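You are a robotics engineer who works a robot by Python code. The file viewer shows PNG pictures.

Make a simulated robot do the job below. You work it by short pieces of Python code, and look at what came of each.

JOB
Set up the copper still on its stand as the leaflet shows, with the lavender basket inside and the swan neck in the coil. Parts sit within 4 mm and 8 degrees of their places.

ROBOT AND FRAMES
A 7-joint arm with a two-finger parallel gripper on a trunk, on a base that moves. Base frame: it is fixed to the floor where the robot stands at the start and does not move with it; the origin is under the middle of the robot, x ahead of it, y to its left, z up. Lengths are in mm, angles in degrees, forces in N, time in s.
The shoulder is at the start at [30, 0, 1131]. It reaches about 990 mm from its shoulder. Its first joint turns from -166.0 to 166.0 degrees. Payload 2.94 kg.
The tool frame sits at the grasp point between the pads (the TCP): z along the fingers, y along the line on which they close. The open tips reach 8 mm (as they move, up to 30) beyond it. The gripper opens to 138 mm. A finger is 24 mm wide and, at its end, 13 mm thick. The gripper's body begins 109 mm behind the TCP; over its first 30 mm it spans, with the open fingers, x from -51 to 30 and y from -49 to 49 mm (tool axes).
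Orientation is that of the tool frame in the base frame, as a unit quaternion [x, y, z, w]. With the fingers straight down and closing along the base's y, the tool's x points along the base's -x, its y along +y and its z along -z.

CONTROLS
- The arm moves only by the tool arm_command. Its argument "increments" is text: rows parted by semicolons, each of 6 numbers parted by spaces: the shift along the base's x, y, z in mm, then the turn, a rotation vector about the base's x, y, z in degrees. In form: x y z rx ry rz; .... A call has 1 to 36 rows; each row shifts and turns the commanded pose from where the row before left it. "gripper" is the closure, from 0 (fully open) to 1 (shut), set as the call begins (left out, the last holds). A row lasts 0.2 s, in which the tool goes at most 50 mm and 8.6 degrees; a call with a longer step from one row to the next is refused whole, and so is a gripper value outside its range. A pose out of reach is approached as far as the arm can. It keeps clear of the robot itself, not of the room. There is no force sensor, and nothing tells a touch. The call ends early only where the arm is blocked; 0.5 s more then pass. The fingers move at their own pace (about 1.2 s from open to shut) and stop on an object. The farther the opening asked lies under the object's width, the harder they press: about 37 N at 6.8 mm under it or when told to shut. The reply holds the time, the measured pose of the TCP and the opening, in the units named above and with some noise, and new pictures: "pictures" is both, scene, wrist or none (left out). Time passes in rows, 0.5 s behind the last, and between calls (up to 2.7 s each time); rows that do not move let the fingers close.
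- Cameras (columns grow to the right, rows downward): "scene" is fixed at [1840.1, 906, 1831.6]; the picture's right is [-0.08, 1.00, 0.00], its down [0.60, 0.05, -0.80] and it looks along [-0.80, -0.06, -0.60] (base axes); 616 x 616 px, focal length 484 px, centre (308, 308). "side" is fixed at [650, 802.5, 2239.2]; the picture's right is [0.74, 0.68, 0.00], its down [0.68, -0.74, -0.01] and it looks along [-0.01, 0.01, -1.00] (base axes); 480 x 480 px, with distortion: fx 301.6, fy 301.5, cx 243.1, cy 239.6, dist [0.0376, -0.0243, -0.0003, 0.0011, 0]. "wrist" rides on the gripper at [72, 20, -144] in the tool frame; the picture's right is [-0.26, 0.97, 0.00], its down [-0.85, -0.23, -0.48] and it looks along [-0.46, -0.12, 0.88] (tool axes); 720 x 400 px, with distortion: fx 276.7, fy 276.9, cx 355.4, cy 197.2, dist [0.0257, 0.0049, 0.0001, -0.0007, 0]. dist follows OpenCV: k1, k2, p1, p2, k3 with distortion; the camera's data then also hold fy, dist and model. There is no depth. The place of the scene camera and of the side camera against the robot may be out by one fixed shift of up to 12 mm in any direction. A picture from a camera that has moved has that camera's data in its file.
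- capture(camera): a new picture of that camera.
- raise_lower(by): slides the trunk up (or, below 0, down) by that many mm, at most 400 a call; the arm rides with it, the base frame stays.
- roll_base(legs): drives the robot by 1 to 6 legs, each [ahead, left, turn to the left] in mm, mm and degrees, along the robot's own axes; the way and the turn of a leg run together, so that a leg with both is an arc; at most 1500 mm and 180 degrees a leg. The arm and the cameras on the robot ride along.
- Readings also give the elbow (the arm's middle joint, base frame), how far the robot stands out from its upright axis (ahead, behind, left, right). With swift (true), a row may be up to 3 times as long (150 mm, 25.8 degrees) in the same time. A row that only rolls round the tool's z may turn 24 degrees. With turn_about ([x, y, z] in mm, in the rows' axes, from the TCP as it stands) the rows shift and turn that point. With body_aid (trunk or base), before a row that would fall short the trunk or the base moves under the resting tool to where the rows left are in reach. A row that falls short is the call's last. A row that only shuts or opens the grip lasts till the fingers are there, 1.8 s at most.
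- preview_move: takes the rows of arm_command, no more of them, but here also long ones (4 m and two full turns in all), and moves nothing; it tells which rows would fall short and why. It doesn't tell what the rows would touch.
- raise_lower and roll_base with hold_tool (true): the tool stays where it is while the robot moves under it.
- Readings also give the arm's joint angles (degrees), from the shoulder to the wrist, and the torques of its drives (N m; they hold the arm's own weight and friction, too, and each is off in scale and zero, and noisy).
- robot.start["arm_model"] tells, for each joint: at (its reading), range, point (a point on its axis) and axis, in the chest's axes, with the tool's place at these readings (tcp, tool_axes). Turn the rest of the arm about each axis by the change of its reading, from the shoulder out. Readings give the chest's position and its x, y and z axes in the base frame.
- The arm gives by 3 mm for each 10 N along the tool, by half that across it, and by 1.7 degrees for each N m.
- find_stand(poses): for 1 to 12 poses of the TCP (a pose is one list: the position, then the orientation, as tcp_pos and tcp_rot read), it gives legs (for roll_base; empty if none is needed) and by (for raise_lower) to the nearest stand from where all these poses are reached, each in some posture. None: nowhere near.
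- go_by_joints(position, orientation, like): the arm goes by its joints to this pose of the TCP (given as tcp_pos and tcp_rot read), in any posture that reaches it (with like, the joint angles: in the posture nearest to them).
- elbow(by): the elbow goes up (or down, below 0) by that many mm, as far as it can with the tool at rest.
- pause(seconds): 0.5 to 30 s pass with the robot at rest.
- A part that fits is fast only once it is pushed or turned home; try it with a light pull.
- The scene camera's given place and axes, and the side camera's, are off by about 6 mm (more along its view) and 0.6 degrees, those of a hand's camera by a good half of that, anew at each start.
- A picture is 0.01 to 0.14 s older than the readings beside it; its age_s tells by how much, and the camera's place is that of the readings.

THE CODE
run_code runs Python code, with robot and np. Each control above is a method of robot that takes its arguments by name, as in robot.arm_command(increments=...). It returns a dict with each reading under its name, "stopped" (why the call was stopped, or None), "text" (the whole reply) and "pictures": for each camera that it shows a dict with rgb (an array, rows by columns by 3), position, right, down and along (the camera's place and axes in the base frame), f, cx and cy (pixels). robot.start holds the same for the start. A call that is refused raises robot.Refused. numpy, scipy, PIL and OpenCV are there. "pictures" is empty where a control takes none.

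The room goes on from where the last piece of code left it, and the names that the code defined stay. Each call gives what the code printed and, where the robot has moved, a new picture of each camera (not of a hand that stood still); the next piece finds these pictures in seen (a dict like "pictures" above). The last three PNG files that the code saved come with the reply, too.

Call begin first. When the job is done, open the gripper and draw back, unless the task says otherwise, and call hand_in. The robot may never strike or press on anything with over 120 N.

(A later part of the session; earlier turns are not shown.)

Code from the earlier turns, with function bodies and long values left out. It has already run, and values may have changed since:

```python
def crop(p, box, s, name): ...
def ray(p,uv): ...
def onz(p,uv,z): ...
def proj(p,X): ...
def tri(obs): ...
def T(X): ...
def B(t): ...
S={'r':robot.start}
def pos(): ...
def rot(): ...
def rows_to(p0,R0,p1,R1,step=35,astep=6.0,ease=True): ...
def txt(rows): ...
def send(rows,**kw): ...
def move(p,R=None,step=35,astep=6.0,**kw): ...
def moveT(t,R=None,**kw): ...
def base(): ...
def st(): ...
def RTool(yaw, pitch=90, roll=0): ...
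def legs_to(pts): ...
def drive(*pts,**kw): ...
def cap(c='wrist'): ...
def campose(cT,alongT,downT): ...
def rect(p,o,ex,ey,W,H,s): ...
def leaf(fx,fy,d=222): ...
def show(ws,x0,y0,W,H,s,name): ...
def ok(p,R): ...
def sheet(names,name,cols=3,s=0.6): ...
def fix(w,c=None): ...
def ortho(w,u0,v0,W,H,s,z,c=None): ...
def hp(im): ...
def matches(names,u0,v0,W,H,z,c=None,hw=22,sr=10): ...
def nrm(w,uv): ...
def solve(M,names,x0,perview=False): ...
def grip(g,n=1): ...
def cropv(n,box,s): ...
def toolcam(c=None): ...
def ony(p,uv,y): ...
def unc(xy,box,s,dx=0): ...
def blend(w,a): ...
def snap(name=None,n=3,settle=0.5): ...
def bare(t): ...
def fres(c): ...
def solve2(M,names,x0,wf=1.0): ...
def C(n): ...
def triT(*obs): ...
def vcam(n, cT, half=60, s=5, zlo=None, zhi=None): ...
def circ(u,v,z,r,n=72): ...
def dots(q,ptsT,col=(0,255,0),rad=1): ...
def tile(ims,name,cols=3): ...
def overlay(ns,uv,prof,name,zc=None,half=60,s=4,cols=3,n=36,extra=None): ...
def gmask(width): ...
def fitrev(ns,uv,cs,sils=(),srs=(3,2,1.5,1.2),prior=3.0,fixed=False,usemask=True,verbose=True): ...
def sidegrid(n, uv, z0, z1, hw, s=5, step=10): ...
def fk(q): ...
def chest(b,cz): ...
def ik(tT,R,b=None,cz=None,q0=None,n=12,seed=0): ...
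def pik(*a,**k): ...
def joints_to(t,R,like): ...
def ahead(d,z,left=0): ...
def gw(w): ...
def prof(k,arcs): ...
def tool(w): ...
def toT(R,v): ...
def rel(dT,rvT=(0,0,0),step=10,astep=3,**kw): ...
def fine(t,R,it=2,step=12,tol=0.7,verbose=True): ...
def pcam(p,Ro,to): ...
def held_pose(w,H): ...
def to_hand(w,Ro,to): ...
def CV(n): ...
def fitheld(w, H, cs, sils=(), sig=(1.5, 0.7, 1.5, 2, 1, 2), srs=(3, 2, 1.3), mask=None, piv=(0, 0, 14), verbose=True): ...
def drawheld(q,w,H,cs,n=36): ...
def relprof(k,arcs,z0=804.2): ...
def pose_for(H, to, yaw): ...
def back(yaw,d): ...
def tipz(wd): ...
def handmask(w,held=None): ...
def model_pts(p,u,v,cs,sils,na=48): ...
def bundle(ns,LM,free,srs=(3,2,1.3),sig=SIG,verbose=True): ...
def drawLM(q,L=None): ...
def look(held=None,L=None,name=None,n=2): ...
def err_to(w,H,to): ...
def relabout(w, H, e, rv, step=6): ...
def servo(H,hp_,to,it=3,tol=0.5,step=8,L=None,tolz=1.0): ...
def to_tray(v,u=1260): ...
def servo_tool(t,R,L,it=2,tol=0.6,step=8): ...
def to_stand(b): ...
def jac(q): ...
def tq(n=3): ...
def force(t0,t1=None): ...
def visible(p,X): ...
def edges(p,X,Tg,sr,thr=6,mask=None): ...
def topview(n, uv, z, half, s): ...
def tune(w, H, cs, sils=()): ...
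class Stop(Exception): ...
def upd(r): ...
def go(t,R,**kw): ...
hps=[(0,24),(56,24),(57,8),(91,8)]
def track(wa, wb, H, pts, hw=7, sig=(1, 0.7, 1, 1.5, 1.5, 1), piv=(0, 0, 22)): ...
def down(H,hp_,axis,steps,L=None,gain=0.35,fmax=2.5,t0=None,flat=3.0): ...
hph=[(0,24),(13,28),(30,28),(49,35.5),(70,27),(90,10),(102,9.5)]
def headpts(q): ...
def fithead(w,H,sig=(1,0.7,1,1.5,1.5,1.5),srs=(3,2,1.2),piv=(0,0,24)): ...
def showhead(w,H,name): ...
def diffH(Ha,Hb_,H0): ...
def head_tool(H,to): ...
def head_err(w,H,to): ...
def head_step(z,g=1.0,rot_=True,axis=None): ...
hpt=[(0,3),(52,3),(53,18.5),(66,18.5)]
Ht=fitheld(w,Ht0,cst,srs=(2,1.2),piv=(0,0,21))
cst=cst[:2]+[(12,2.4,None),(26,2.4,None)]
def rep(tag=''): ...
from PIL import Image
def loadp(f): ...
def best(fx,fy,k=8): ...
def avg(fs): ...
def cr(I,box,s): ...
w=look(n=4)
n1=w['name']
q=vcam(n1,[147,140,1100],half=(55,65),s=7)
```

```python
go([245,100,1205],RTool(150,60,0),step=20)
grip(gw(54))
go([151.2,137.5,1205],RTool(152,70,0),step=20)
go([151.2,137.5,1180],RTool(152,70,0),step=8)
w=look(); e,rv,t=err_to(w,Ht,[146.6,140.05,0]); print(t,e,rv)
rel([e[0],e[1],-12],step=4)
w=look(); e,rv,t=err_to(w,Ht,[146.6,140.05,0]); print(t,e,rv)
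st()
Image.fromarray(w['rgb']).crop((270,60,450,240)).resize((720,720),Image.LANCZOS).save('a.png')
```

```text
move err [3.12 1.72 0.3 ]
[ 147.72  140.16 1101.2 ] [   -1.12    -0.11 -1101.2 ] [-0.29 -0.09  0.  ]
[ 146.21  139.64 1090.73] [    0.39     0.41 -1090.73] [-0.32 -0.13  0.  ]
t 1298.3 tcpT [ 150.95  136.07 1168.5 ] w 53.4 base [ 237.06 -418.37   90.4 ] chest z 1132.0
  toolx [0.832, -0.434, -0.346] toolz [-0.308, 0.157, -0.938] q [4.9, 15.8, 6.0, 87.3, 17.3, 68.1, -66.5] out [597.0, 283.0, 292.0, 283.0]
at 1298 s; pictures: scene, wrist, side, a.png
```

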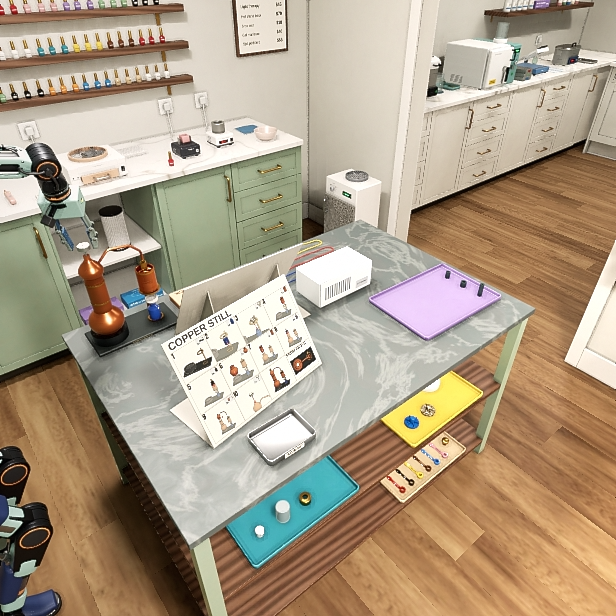

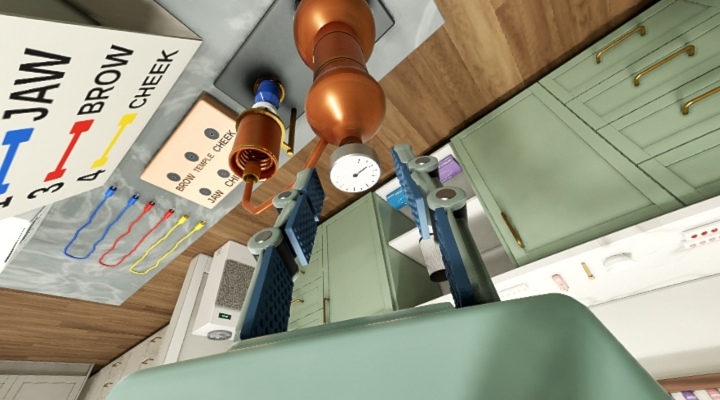

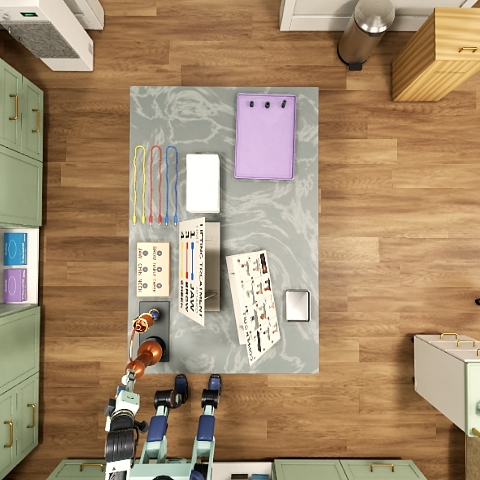

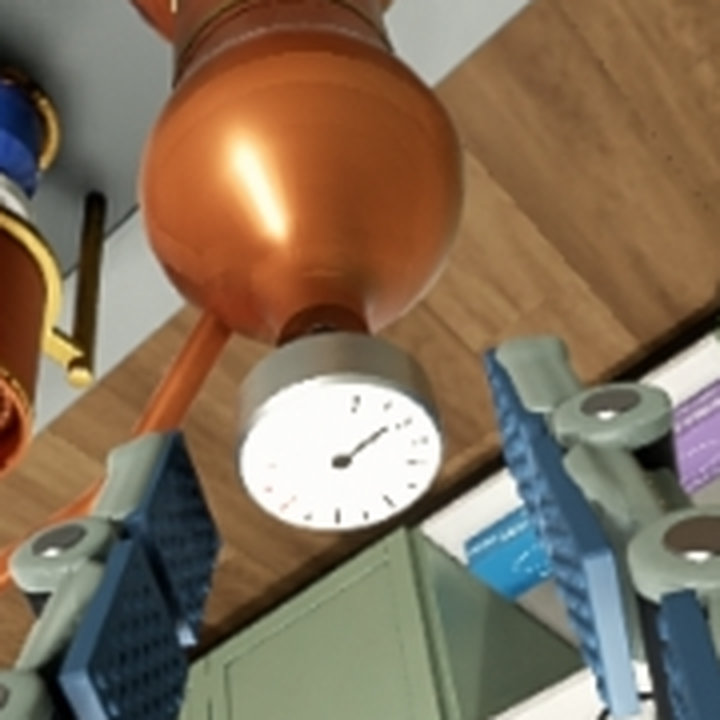

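```python
AXT=[146.45,140.1]
rel([0.25,0.45,-8],step=4)
w=look(); e,rv,t=err_to(w,Ht,[*AXT,1079.5]); print(t,e,rv)
rel([e[0]*0.7,e[1]*0.7,e[2]],step=2.5)
w=look(); e,rv,t=err_to(w,Ht,[*AXT,1079.5]); print(t,e,rv)
S['t0']=tq(4)
if np.linalg.norm(e[:2])<0.9:
    grip(gw(42)); w,F=rep('42')
    grip(gw(28)); w,F=rep('28')
st()
Image.fromarray(w['rgb']).crop((270,60,450,240)).resize((720,720),Image.LANCZOS).save('a.png')
print(Ht)
```

```text
[ 147.19  140.48 1082.77] [-0.74 -0.38 -3.27] [-0.27 -0.11  0.  ]
[ 146.35  141.11 1079.13] [ 0.1  -1.01  0.37] [-0.29 -0.11  0.  ]
t 1302.5 tcpT [ 151.32  137.5  1156.5 ] w 53.4 base [ 237.06 -418.37   90.4 ] chest z 1132.0
  toolx [0.832, -0.434, -0.346] toolz [-0.308, 0.157, -0.938] q [5.0, 16.3, 6.1, 88.5, 17.5, 66.4, -67.1] out [599.0, 283.0, 292.0, 283.0]
(array([[ 0.83, -0.44, -0.34],
       [-0.47, -0.88,  0.01],
       [-0.3 ,  0.15, -0.94]]), array([20.77, -0.29, 75.85]))
at 1302 s; pictures: scene, wrist, side, a.png
```

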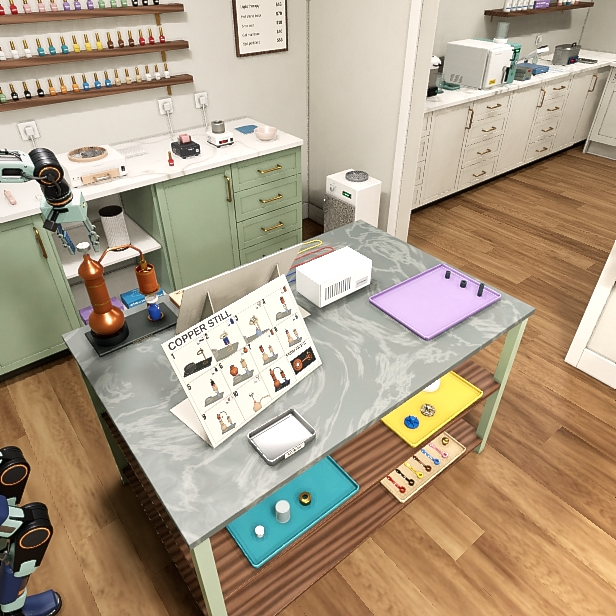

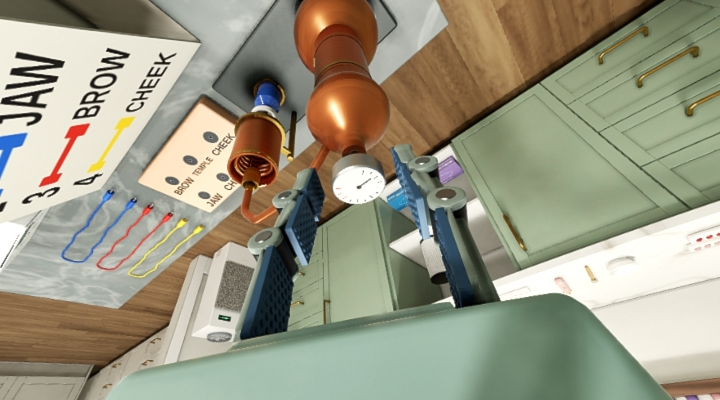

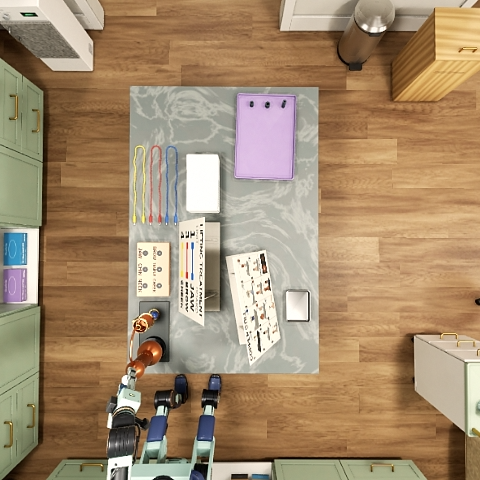

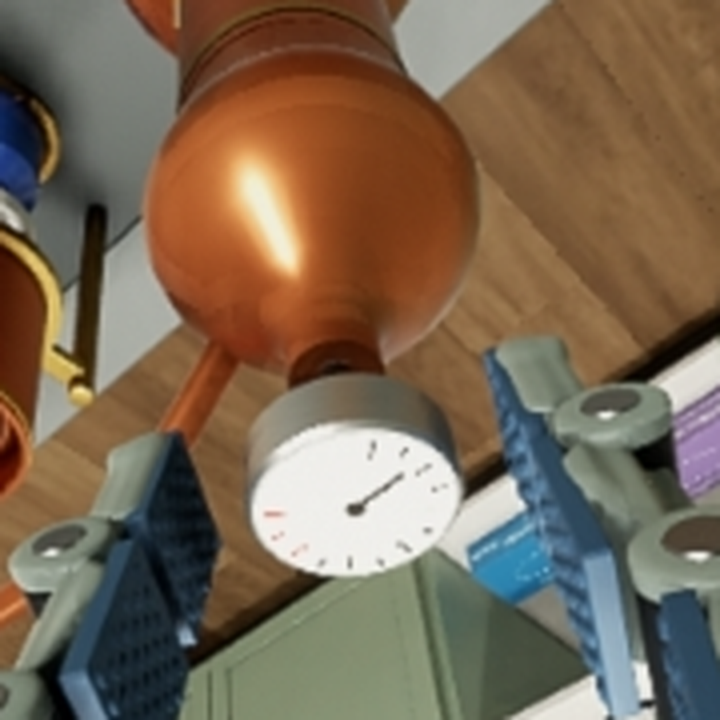

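```python
for i in range(4):
    w=look(); e,rv,t=err_to(w,Ht,[*AXT,1079.5]); print(t,e,rv)
    if np.linalg.norm(e[:2])<0.55: break
    rel([e[0]*0.7,e[1]*0.7,0],step=2.5)
S['t0']=tq(4)
if np.linalg.norm(e[:2])<0.9:
    grip(gw(42)); w,F=rep('42')
    grip(gw(28)); w,F=rep('28')
st()
Image.fromarray(w['rgb']).crop((270,60,450,240)).resize((720,720),Image.LANCZOS).save('a.png')
```

```text
[ 146.41  141.1  1079.24] [ 0.04 -1.    0.26] [-0.28 -0.11  0.  ]
[ 146.73  139.58 1079.3 ] [-0.28  0.52  0.2 ] [-0.29 -0.13  0.  ]
[ 145.73  140.39 1080.08] [ 0.72 -0.29 -0.58] [-0.29 -0.09  0.  ]
[ 145.7   140.39 1080.06] [ 0.75 -0.29 -0.56] [-0.3  -0.08  0.  ]
42 part [ 146.59  139.68 1080.24] tilt [-0.29 -0.09] F [ 0.1 -0.  -0.1] dtq [-0.11  0.06  0.14 -0.04 -0.04  0.01 -0.  ]
28 part [ 146.59  139.69 1080.35] tilt [-0.25 -0.12] F [ 0.   0.1 -0. ] dtq [ 0.01  0.14  0.06  0.   -0.03  0.04 -0.  ]
t 1312.2 tcpT [ 152.16  135.91 1158.8 ] w 35.3 base [ 237.06 -418.37   90.4 ] chest z 1132.0
  toolx [0.832, -0.434, -0.346] toolz [-0.309, 0.155, -0.938] q [5.0, 16.1, 6.1, 88.7, 17.5, 66.5, -67.1] out [590.0, 283.0, 292.0, 283.0]
at 1312 s; pictures: scene, wrist, side, a.png
```

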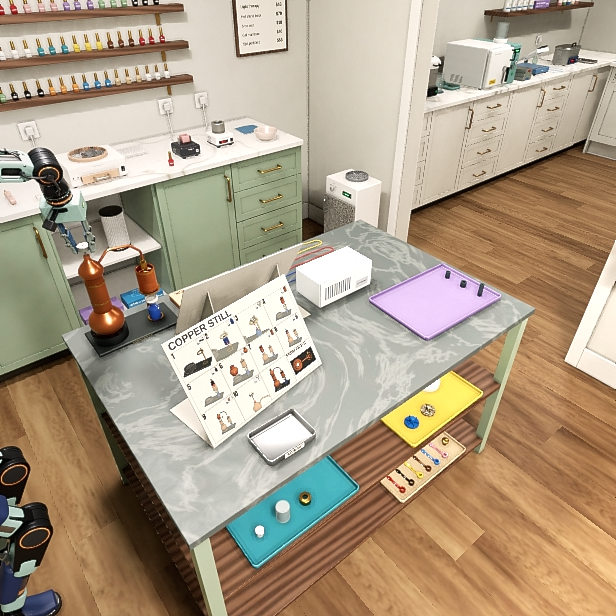

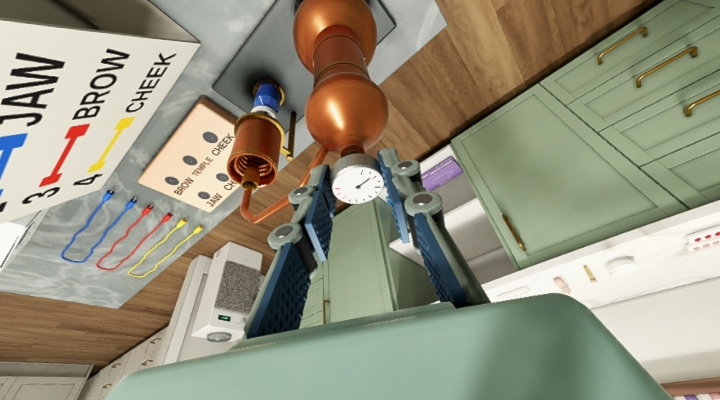

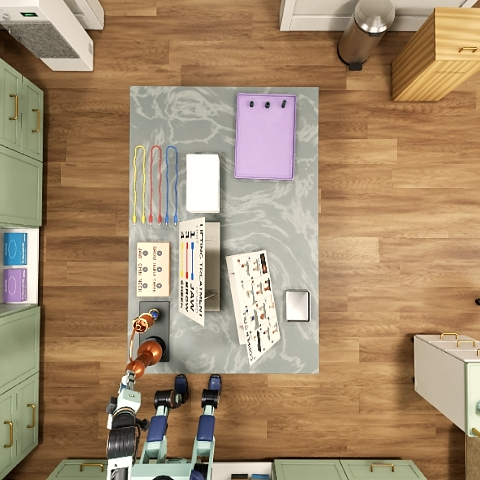

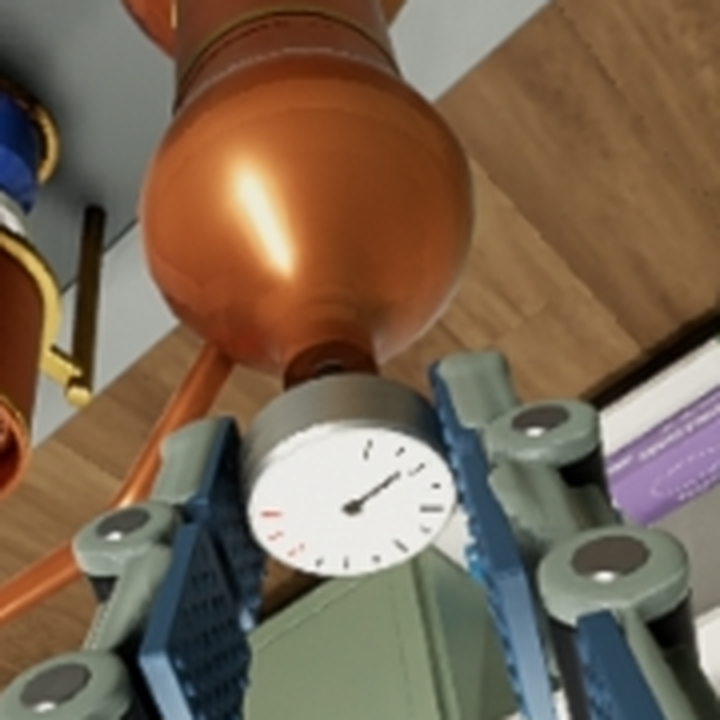

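```python
AXT=[146.55,139.85]
def push(n,fmax,dz=1.5,flat=2.5):
    w=look((Ht,hpt)); e,rv,t=err_to(w,Ht,[*AXT,0])
    for i in range(n):
        c=np.clip(e[:2],-1,1)*0.35
        rel([c[0],c[1],-dz],step=2.5)
        w,F=rep('p%d'%i); e,rv,t=err_to(w,Ht,[*AXT,0])
        if F[2]>fmax or np.linalg.norm(F[:2])>flat: break
    st()
    Image.fromarray(w['rgb']).crop((270,60,450,240)).resize((720,720),Image.LANCZOS).save('a.png')
    return w,F
w,F=push(5,12)
```

```text
p0 part [ 146.52  139.74 1080.12] tilt [-0.39 -0.14] F [-0.2  0.1  3.4] dtq [ 0.01  1.67 -0.22  1.22 -0.43  0.15 -0.  ]
p1 part [ 146.53  139.61 1079.66] tilt [-0.51 -0.21] F [-0.6  0.5  4.7] dtq [ 0.07  2.41 -0.44  1.91 -0.65  0.3  -0.01]
p2 part [ 146.24  139.79 1078.47] tilt [-0.59 -0.21] F [-0.8  0.9  6.3] dtq [ 0.04  3.39 -0.62  2.63 -0.91  0.49 -0.  ]
p3 part [ 146.41  139.59 1075.58] tilt [-0.54 -0.24] F [-0.7  1.3  4.9] dtq [ 0.11  2.52 -0.48  2.17 -0.72  0.61 -0.  ]
p4 part [ 146.49  139.69 1074.49] tilt [-0.53 -0.23] F [-0.7  1.3  5. ] dtq [-0.    2.47 -0.36  2.15 -0.74  0.56 -0.  ]
t 1322.3 tcpT [ 151.64  136.38 1152.3 ] w 35.3 base [ 237.06 -418.37   90.4 ] chest z 1132.0
  toolx [0.831, -0.432, -0.349] toolz [-0.309, 0.162, -0.937] q [5.2, 16.1, 6.2, 89.6, 17.8, 65.4, -67.6] out [589.0, 283.0, 292.0, 283.0]
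at 1322 s; pictures: scene, wrist, side, a.png
```

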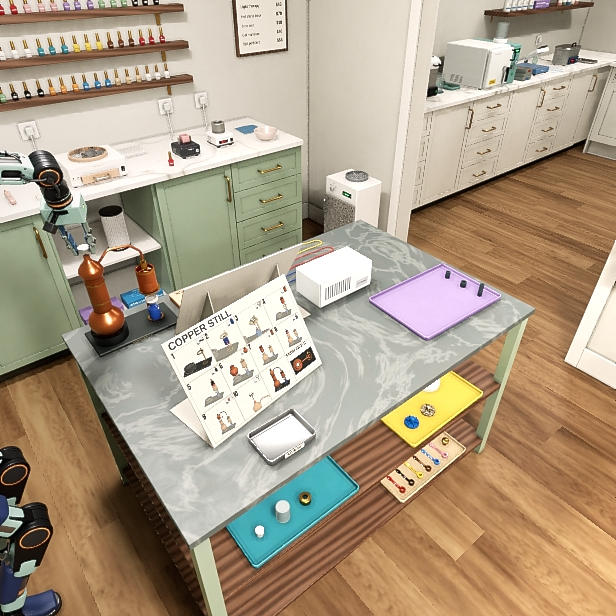

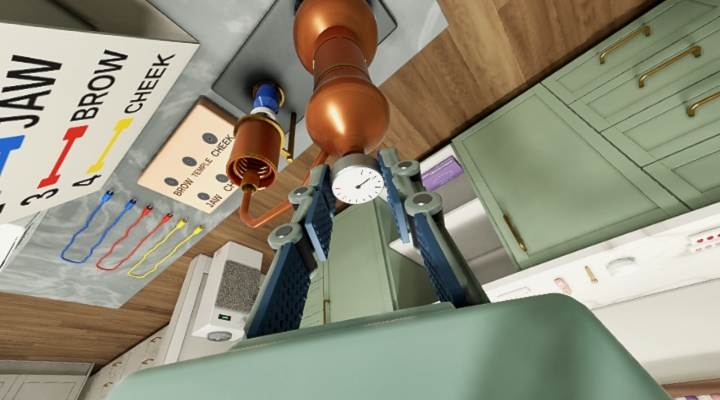

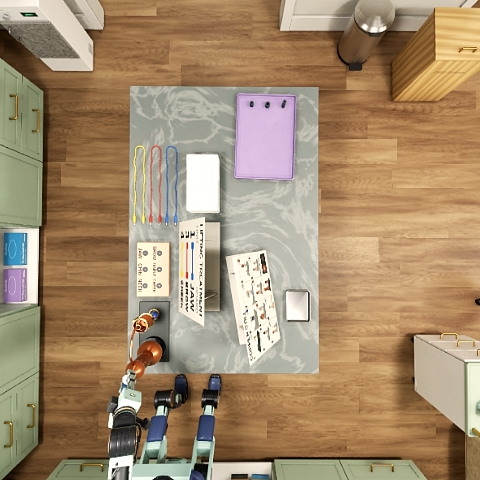

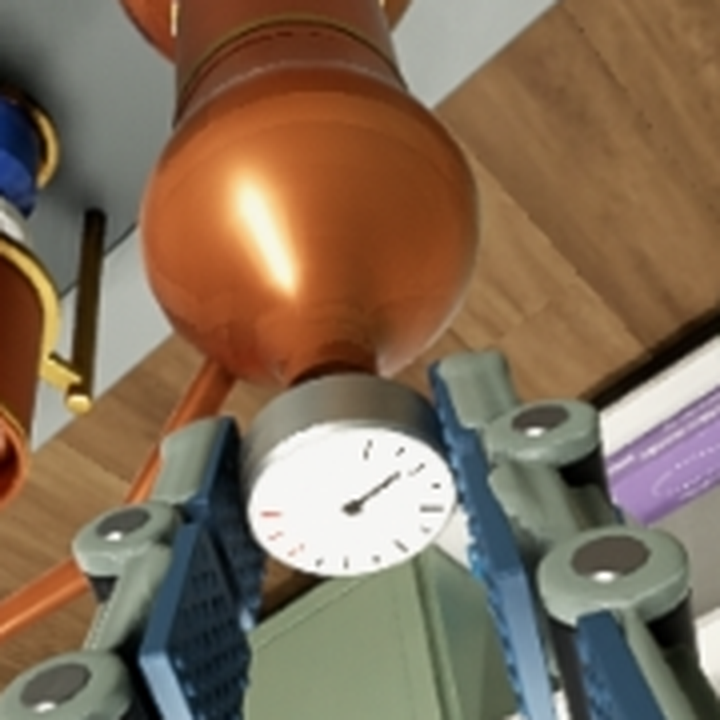

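```python
AXT=[146.35,140.15]
w,F=push(6,10)
```

```text
p0 part [ 146.5   139.75 1073.81] tilt [-0.57 -0.27] F [-2.   2.3  4.6] dtq [ 0.45  2.59 -0.94  2.33 -1.02  0.79  0.02]
t 1324.7 tcpT [ 151.7  136.6 1151.6] w 35.3 base [ 237.06 -418.37   90.4 ] chest z 1132.0
  toolx [0.831, -0.433, -0.35] toolz [-0.311, 0.161, -0.937] q [5.3, 16.0, 6.2, 89.9, 17.9, 65.2, -67.8] out [589.0, 283.0, 292.0, 283.0]
at 1325 s; pictures: scene, wrist, side, a.png
```

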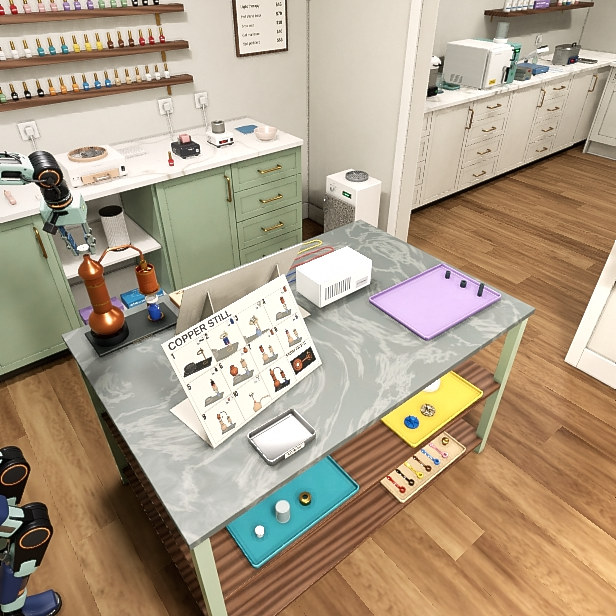

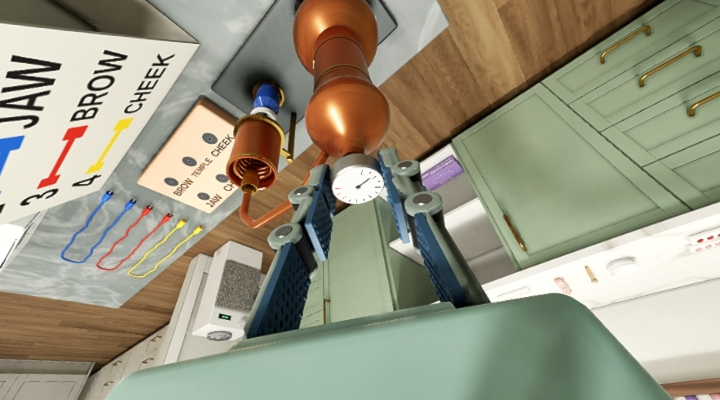

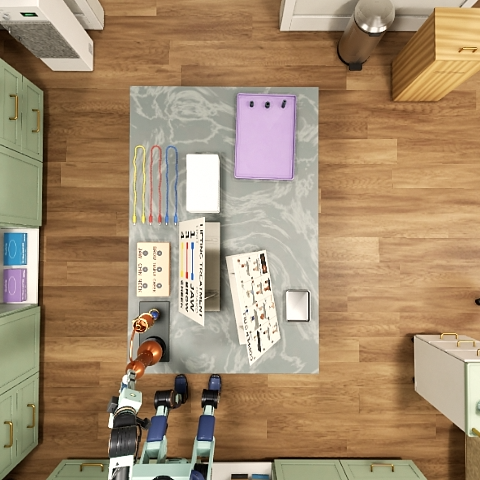

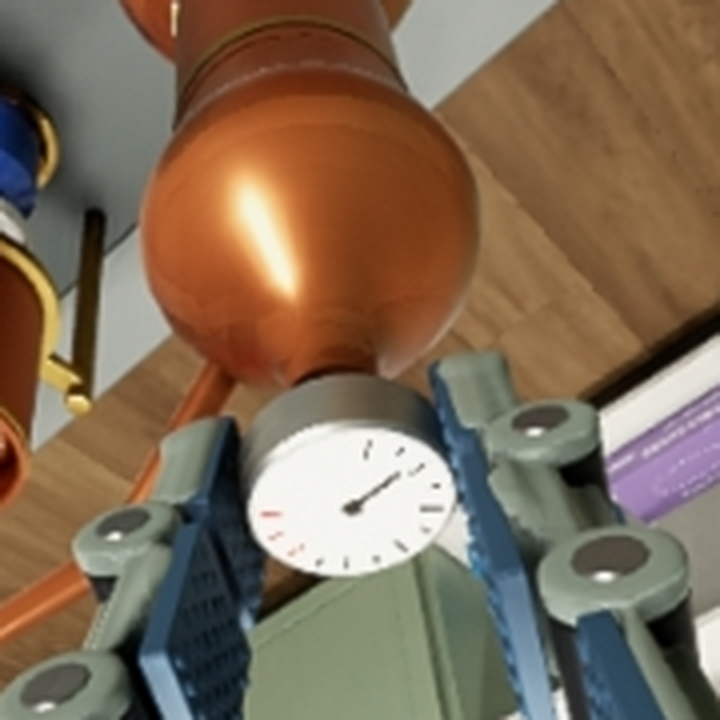

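```python
def push2(n,fmax,F,dz=1.5,flat=3.5,k=0.2):
    for i in range(n):
        c=np.clip(F[:2]*k,-0.6,0.6)
        rel([c[0],c[1],-dz if np.linalg.norm(F[:2])<2.2 else 0],step=2.5)
        w,F=rep('p%d'%i)
        if F[2]>fmax or np.linalg.norm(F[:2])>flat: break
    st()
    Image.fromarray(w['rgb']).crop((270,60,450,240)).resize((720,720),Image.LANCZOS).save('a.png')
    return w,F
w,F=push2(7,10,F)
```

```text
p0 part [ 146.52  139.7  1073.77] tilt [-0.57 -0.27] F [-1.9  2.2  4.5] dtq [ 0.43  2.62 -0.9   2.31 -1.    0.77 -0.  ]
p1 part [ 146.51  139.69 1072.57] tilt [-0.35 -0.27] F [-1.8 -0.   3.8] dtq [ 0.64  2.18 -1.12  1.49 -0.86  0.06 -0.  ]
p2 part [ 146.54  139.78 1071.48] tilt [-0.37 -0.13] F [ 0.4 -0.5  4.8] dtq [-0.29  2.53  0.07  1.71 -0.44  0.06 -0.01]
p3 part [ 146.54  139.91 1070.03] tilt [-0.42 -0.2 ] F [-1.   0.2  4.7] dtq [ 0.24  2.27 -0.62  1.83 -0.74  0.17 -0.  ]
p4 part [ 146.69  139.83 1069.19] tilt [-0.25 -0.17] F [-0.1 -1.9  5.1] dtq [ 0.03  2.34 -0.34  1.34 -0.53 -0.38 -0.03]
p5 part [ 146.45  139.8  1067.78] tilt [-0.45 -0.24] F [-0.9 -0.   4.9] dtq [ 0.25  2.45 -0.54  1.74 -0.73  0.15 -0.  ]
p6 part [ 146.47  139.9  1065.82] tilt [-0.48 -0.22] F [-0.8  0.4  5. ] dtq [ 0.16  2.41 -0.64  1.92 -0.73  0.33 -0.  ]
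t 1338.6 tcpT [ 151.68  137.16 1144.3 ] w 35.3 base [ 237.06 -418.37   90.4 ] chest z 1132.0
  toolx [0.829, -0.436, -0.349] toolz [-0.309, 0.163, -0.937] q [5.3, 16.4, 6.2, 90.6, 17.9, 64.2, -68.0] out [589.0, 283.0, 292.0, 283.0]
at 1339 s; pictures: scene, wrist, side, a.png
```

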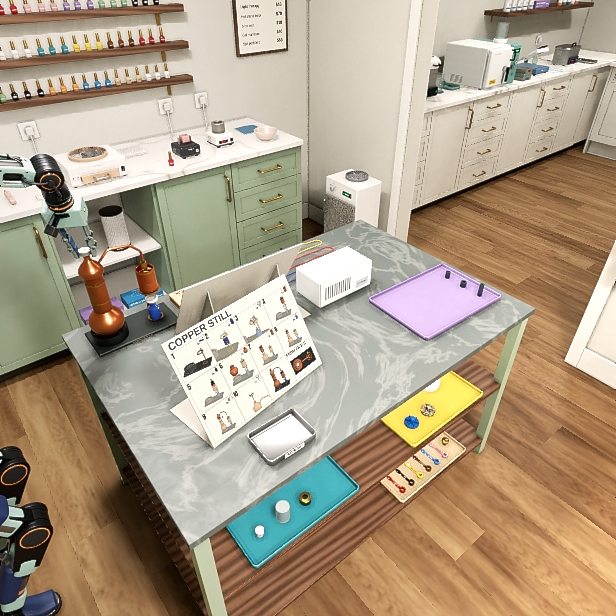

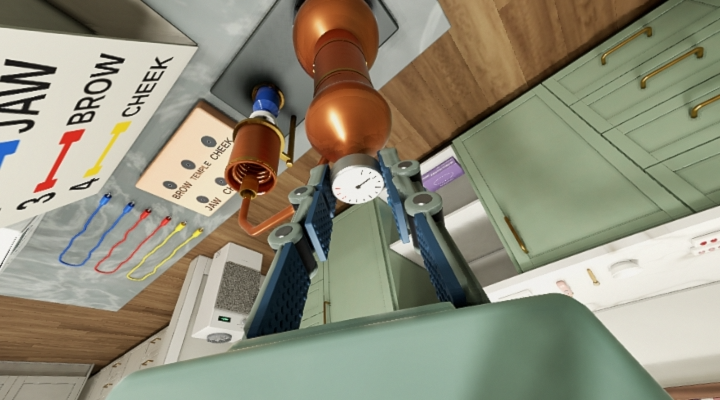

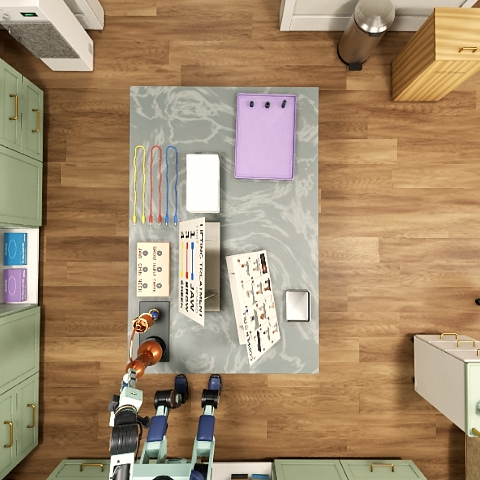

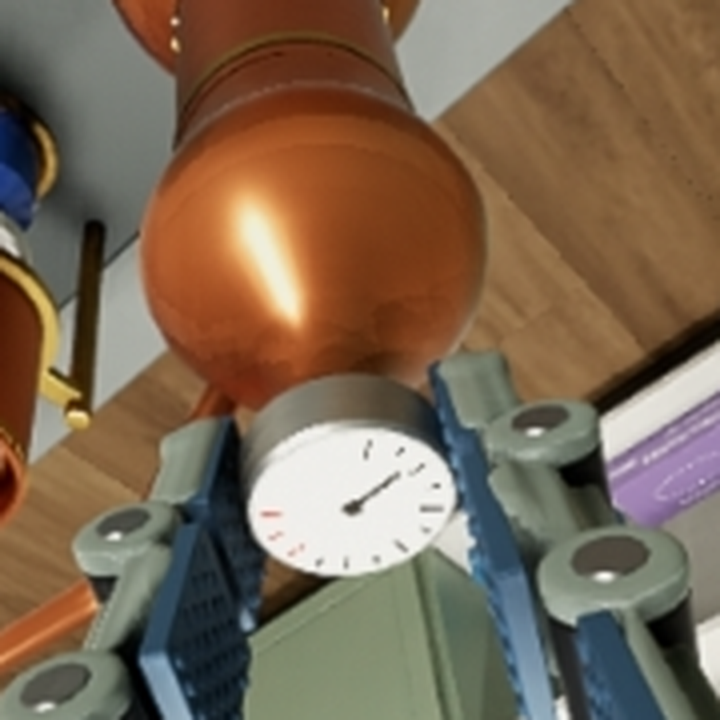

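```python
w,F=push2(7,11,F,dz=1.3)
```

```text
p0 part [ 146.64  139.73 1065.15] tilt [-0.38 -0.11] F [ 0.1 -0.3  4.8] dtq [-0.39  2.23  0.06  1.54 -0.34 -0.02  0.02]
p1 part [ 146.51  139.97 1063.7 ] tilt [-0.37 -0.05] F [ 0.7 -0.4  4.8] dtq [-0.45  2.45  0.26  1.76 -0.34  0.07 -0.02]
p2 part [ 146.58  139.82 1063.31] tilt [-0.5  -0.21] F [-0.6  0.8  6.1] dtq [-0.    3.07 -0.3   2.42 -0.81  0.42 -0.01]
p3 part [ 146.51  139.95 1063.34] tilt [-0.53 -0.21] F [ 0.4 -0.5  9.5] dtq [-0.46  4.71 -0.01  3.51 -0.87  0.26 -0.01]
p4 part [ 146.61  139.99 1063.67] tilt [-0.64 -0.25] F [ 1.2  1.4 10.8] dtq [-0.92  5.41  0.52  4.46 -0.88  0.83 -0.02]
p5 part [ 146.4   139.99 1063.8 ] tilt [-0.73 -0.24] F [ 1.1  1.8 12.3] dtq [-0.99  6.23  0.43  5.14 -1.06  0.99 -0.01]
t 1350.0 tcpT [ 152.43  136.2  1141.5 ] w 35.3 base [ 237.06 -418.37   90.4 ] chest z 1131.9
  toolx [0.83, -0.436, -0.349] toolz [-0.308, 0.165, -0.937] q [5.2, 16.4, 6.3, 91.2, 17.9, 63.4, -68.1] out [589.0, 283.0, 292.0, 283.0]
at 1350 s; pictures: scene, wrist, side, a.png
```

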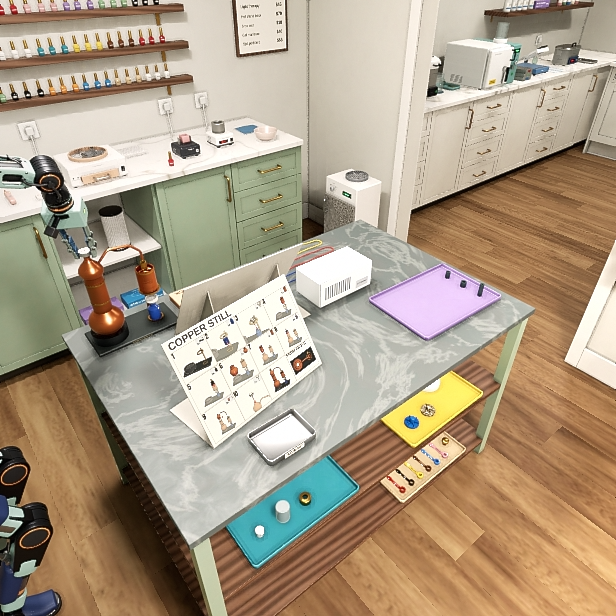

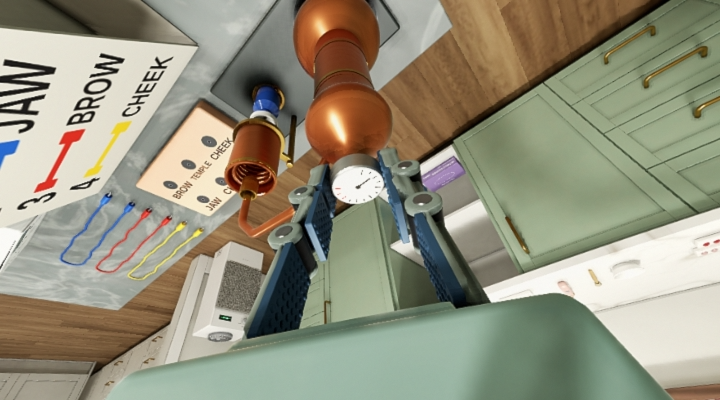

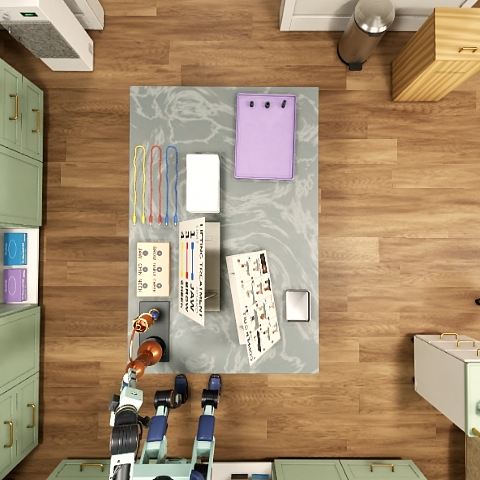

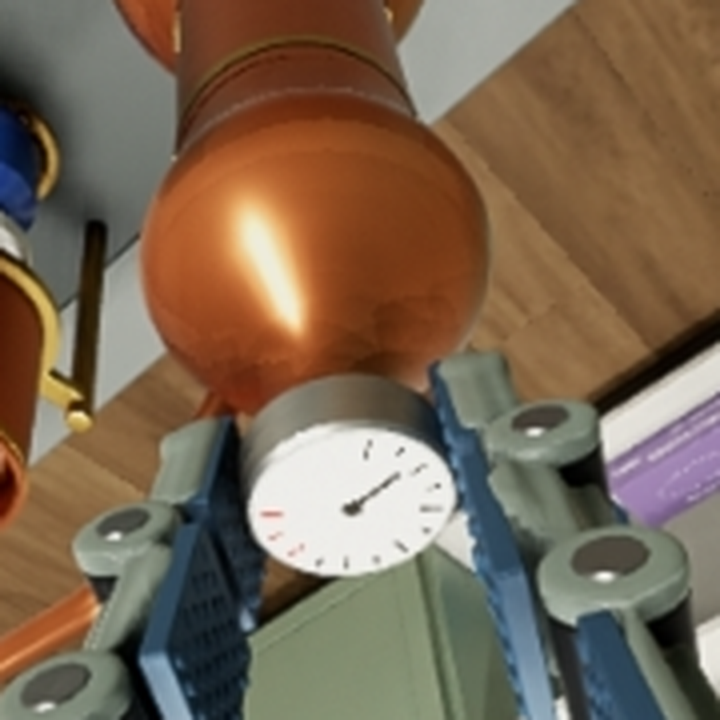

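```python
for i in range(6):
    c=np.clip(F[:2]*0.15,-0.4,0.4)
    rel([c[0],c[1],min(1.5,max(0.6,(F[2]-1.5)*0.25))],step=2.5)
    w,F=rep('u%d'%i)
    if F[2]<3.0: break
grip(gw(38)); grip(gw(54))
w,F=rep('open')
rel([0,0,20],step=5); rel([0,0,45],step=12)
go([245,100,1205],RTool(150,60,0),step=20)
grip(0)
go([235,95,1110],RTool(150,52,0),step=15)
st()
w=look(n=4); n1=w['name']
q=vcam(n1,[147,140,1100],half=(55,65),s=7); Image.fromarray(q['rgb']).save('a.png')
print(T(w['position']))
```

```text
u0 part [ 146.44  140.05 1063.67] tilt [-0.61 -0.28] F [ 0.2  0.7 10.3] dtq [-0.49  5.56 -0.05  4.19 -1.04  0.55 -0.03]
u1 part [ 146.48  140.09 1063.63] tilt [-0.53 -0.22] F [0.3 0.2 8.9] dtq [-0.56  4.72 -0.02  3.56 -0.88  0.38 -0.  ]
u2 part [ 146.71  140.14 1063.77] tilt [-0.3  -0.25] F [-0.  -1.9  6.1] dtq [-0.08  3.05 -0.34  1.78 -0.64 -0.33 -0.02]
u3 part [ 146.53  140.08 1063.65] tilt [-0.26 -0.19] F [ 0.6 -1.3  2.9] dtq [-0.34  1.43  0.24  0.78 -0.16 -0.26 -0.01]
open part [ 146.14  141.41 1061.54] tilt [-0.26 -0.16] F [ 0.   0.1 -0.1] dtq [-0.04 -0.02  0.2   0.   -0.01  0.03  0.01]
move err [ 2.78 -1.23  0.6 ]
t 1368.7 tcpT [ 233.79   97.79 1109.4 ] w 138.0 base [ 237.06 -418.37   90.4 ] chest z 1132.4
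  toolx [0.68, -0.394, -0.618] toolz [-0.537, 0.307, -0.786] q [22.1, 12.0, 2.1, 109.7, 44.4, 59.4, -103.4] out [590.0, 283.0, 292.0, 283.0]
[ 351.03    6.59 1178.18]
at 1369 s; pictures: scene, wrist, side, a.png
```

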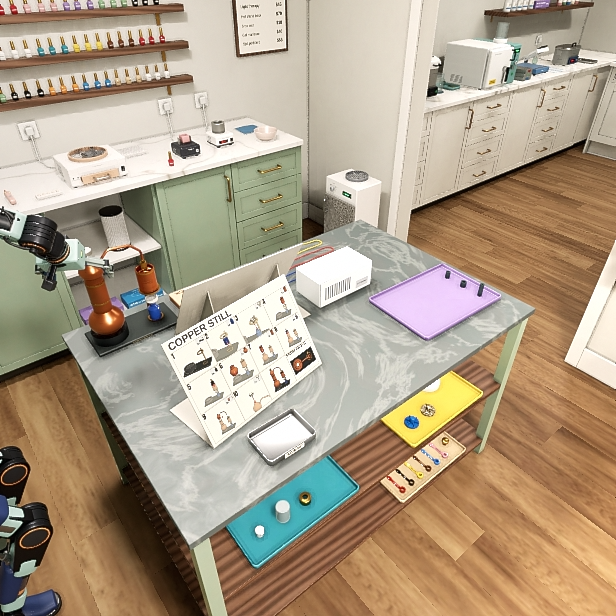

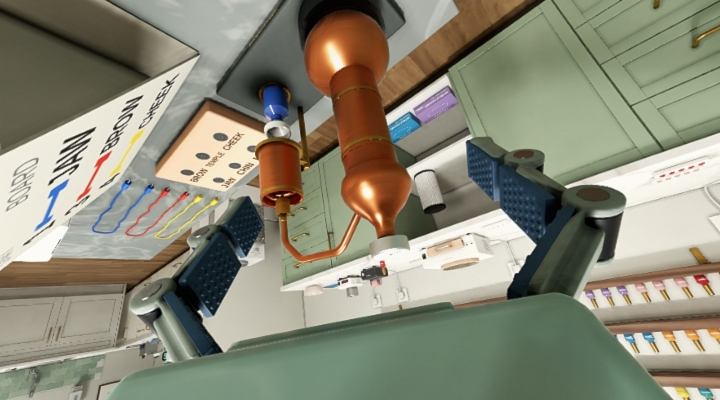

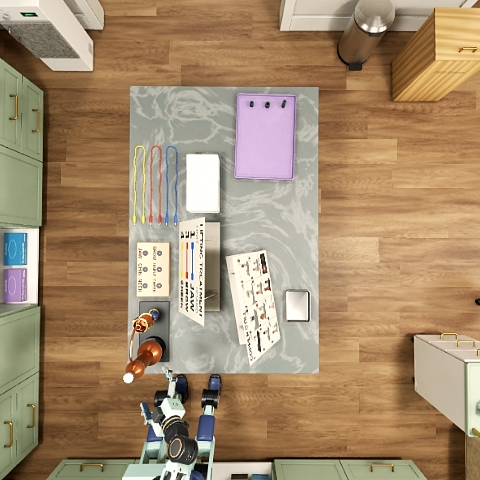

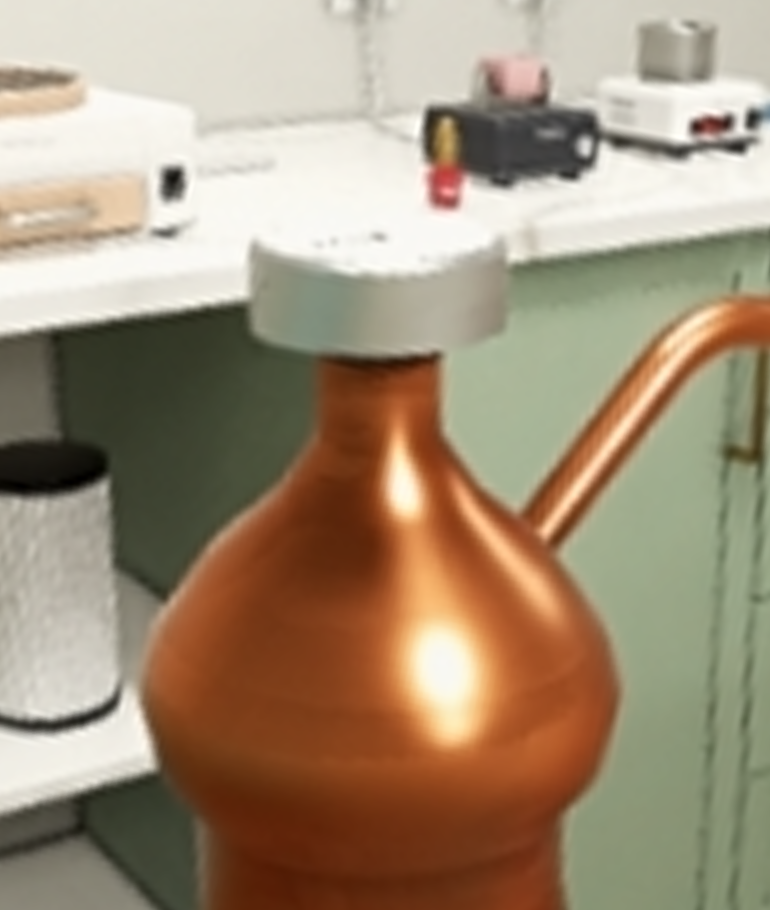

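```python
go([240,93,1090],RTool(150,45,0),step=12)
go([232,97,1068],RTool(150,45,0),step=10)
st()
w=look(n=5); n2=w['name']
q=vcam(n2,[147,140,1112],half=(35,30),s=12); Image.fromarray(q['rgb']).save('a.png')
print(T(w['position']))
q=vcam(n2,[147,200,975],half=(170,200),s=2.6); Image.fromarray(q['rgb']).save('b.png')
```

```text
move err [-3.79  0.7  -1.1 ]
t 1372.2 tcpT [ 230.51   98.51 1067.3 ] w 138.0 base [ 237.06 -418.37   90.4 ] chest z 1132.4
  toolx [0.613, -0.352, -0.707] toolz [-0.615, 0.348, -0.707] q [25.6, 16.9, 3.2, 114.8, 55.4, 56.7, -117.8] out [593.0, 283.0, 292.0, 283.0]
[ 354.47    5.52 1118.38]
at 1373 s; pictures: scene, wrist, side, a.png, b.png
```

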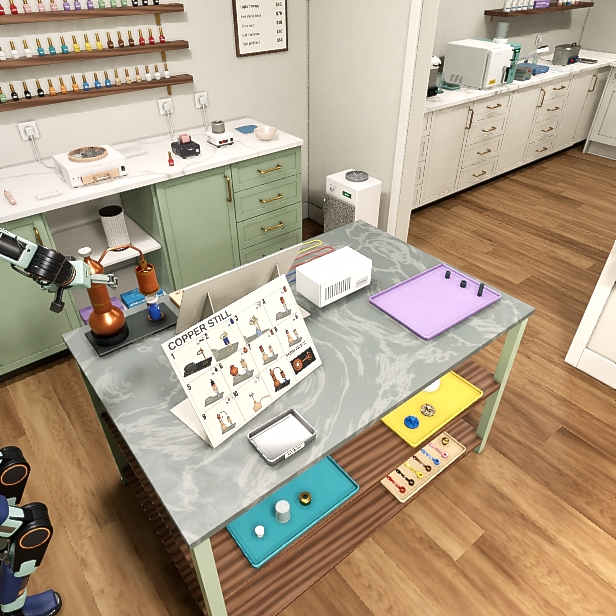

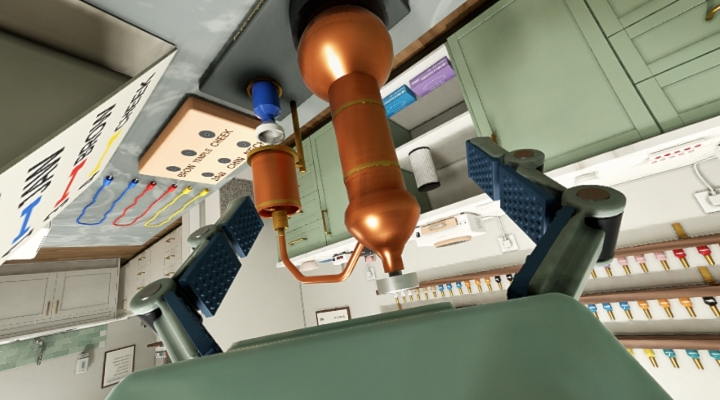

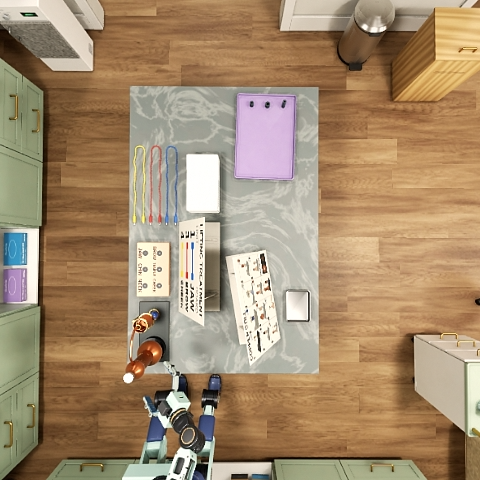

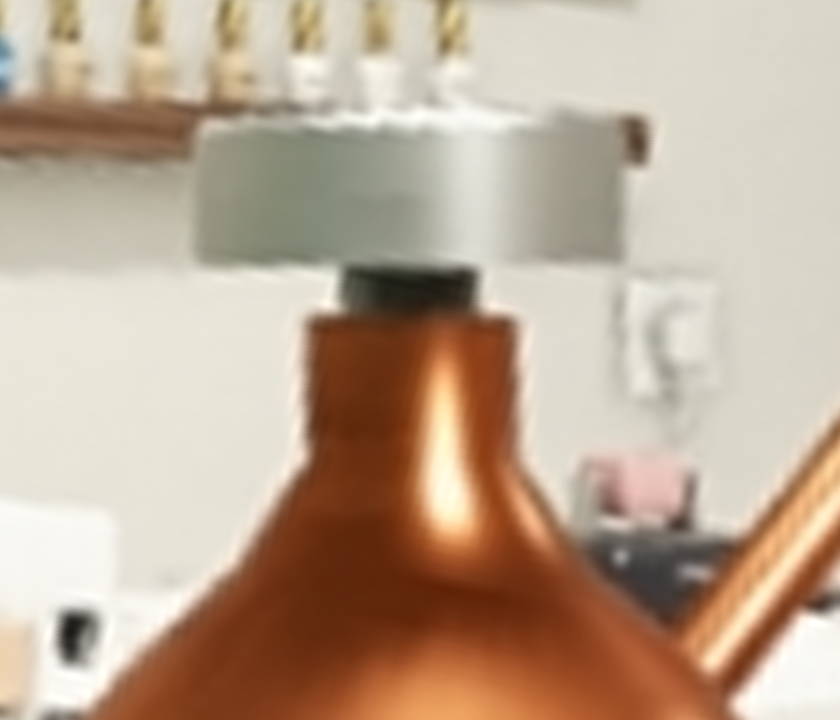

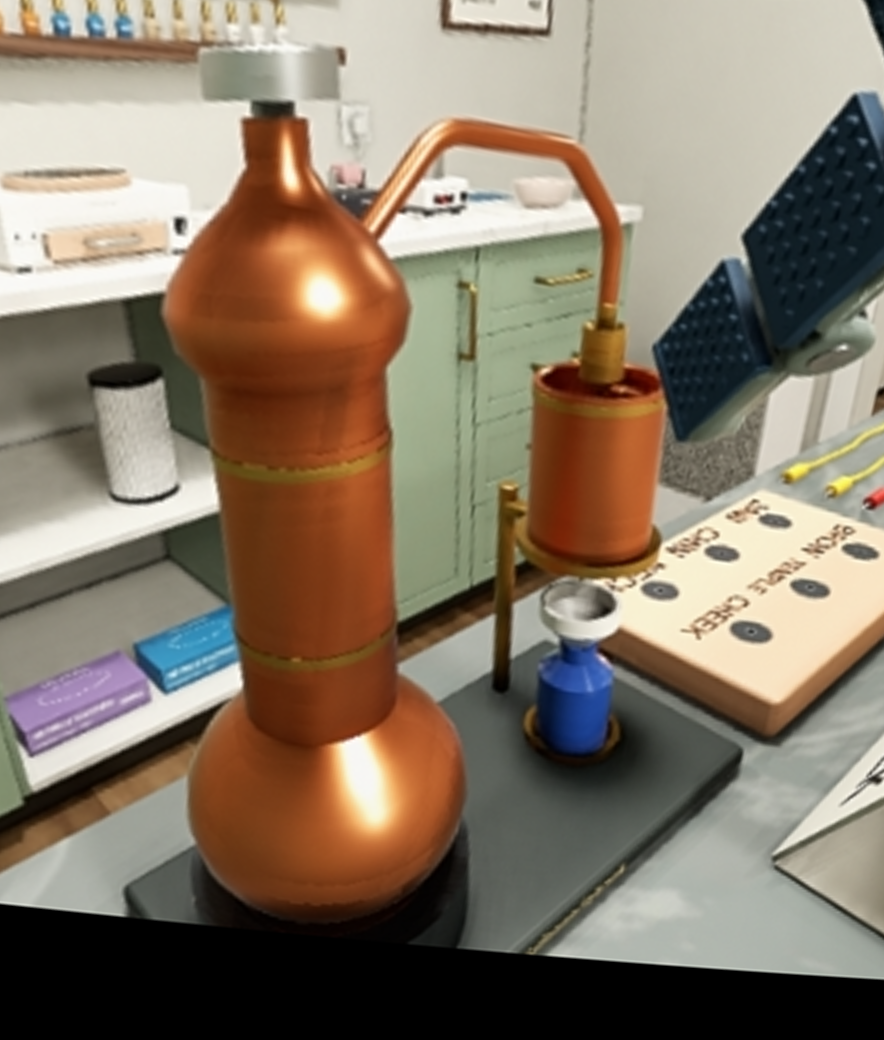

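```python
go([250,95,1130],RTool(150,55,0),step=15)
w=look(n=4); n3=w['name']
go([235,130,1215],RTool(150,70,0),step=20)
w=look(n=4); n4=w['name']
go([150,200,1225],RTool(120,85,0),step=20)
w=look(n=4); n5=w['name']
st()
tile([vcam(n,[147,215,990],half=(150,190),s=2.0)['rgb'] for n in (n3,n4,n5)],'a.png',3)
```

```text
t 1380.3 tcpT [ 150.11  200.08 1226.2 ] w 138.0 base [ 237.06 -418.37   90.4 ] chest z 1132.4
  toolx [0.502, -0.861, -0.086] toolz [-0.049, 0.071, -0.996] q [-7.7, 33.9, -1.4, 47.7, 3.0, 93.9, -22.9] out [668.0, 283.0, 292.0, 283.0]
at 1380 s; pictures: scene, wrist, side, a.png
```

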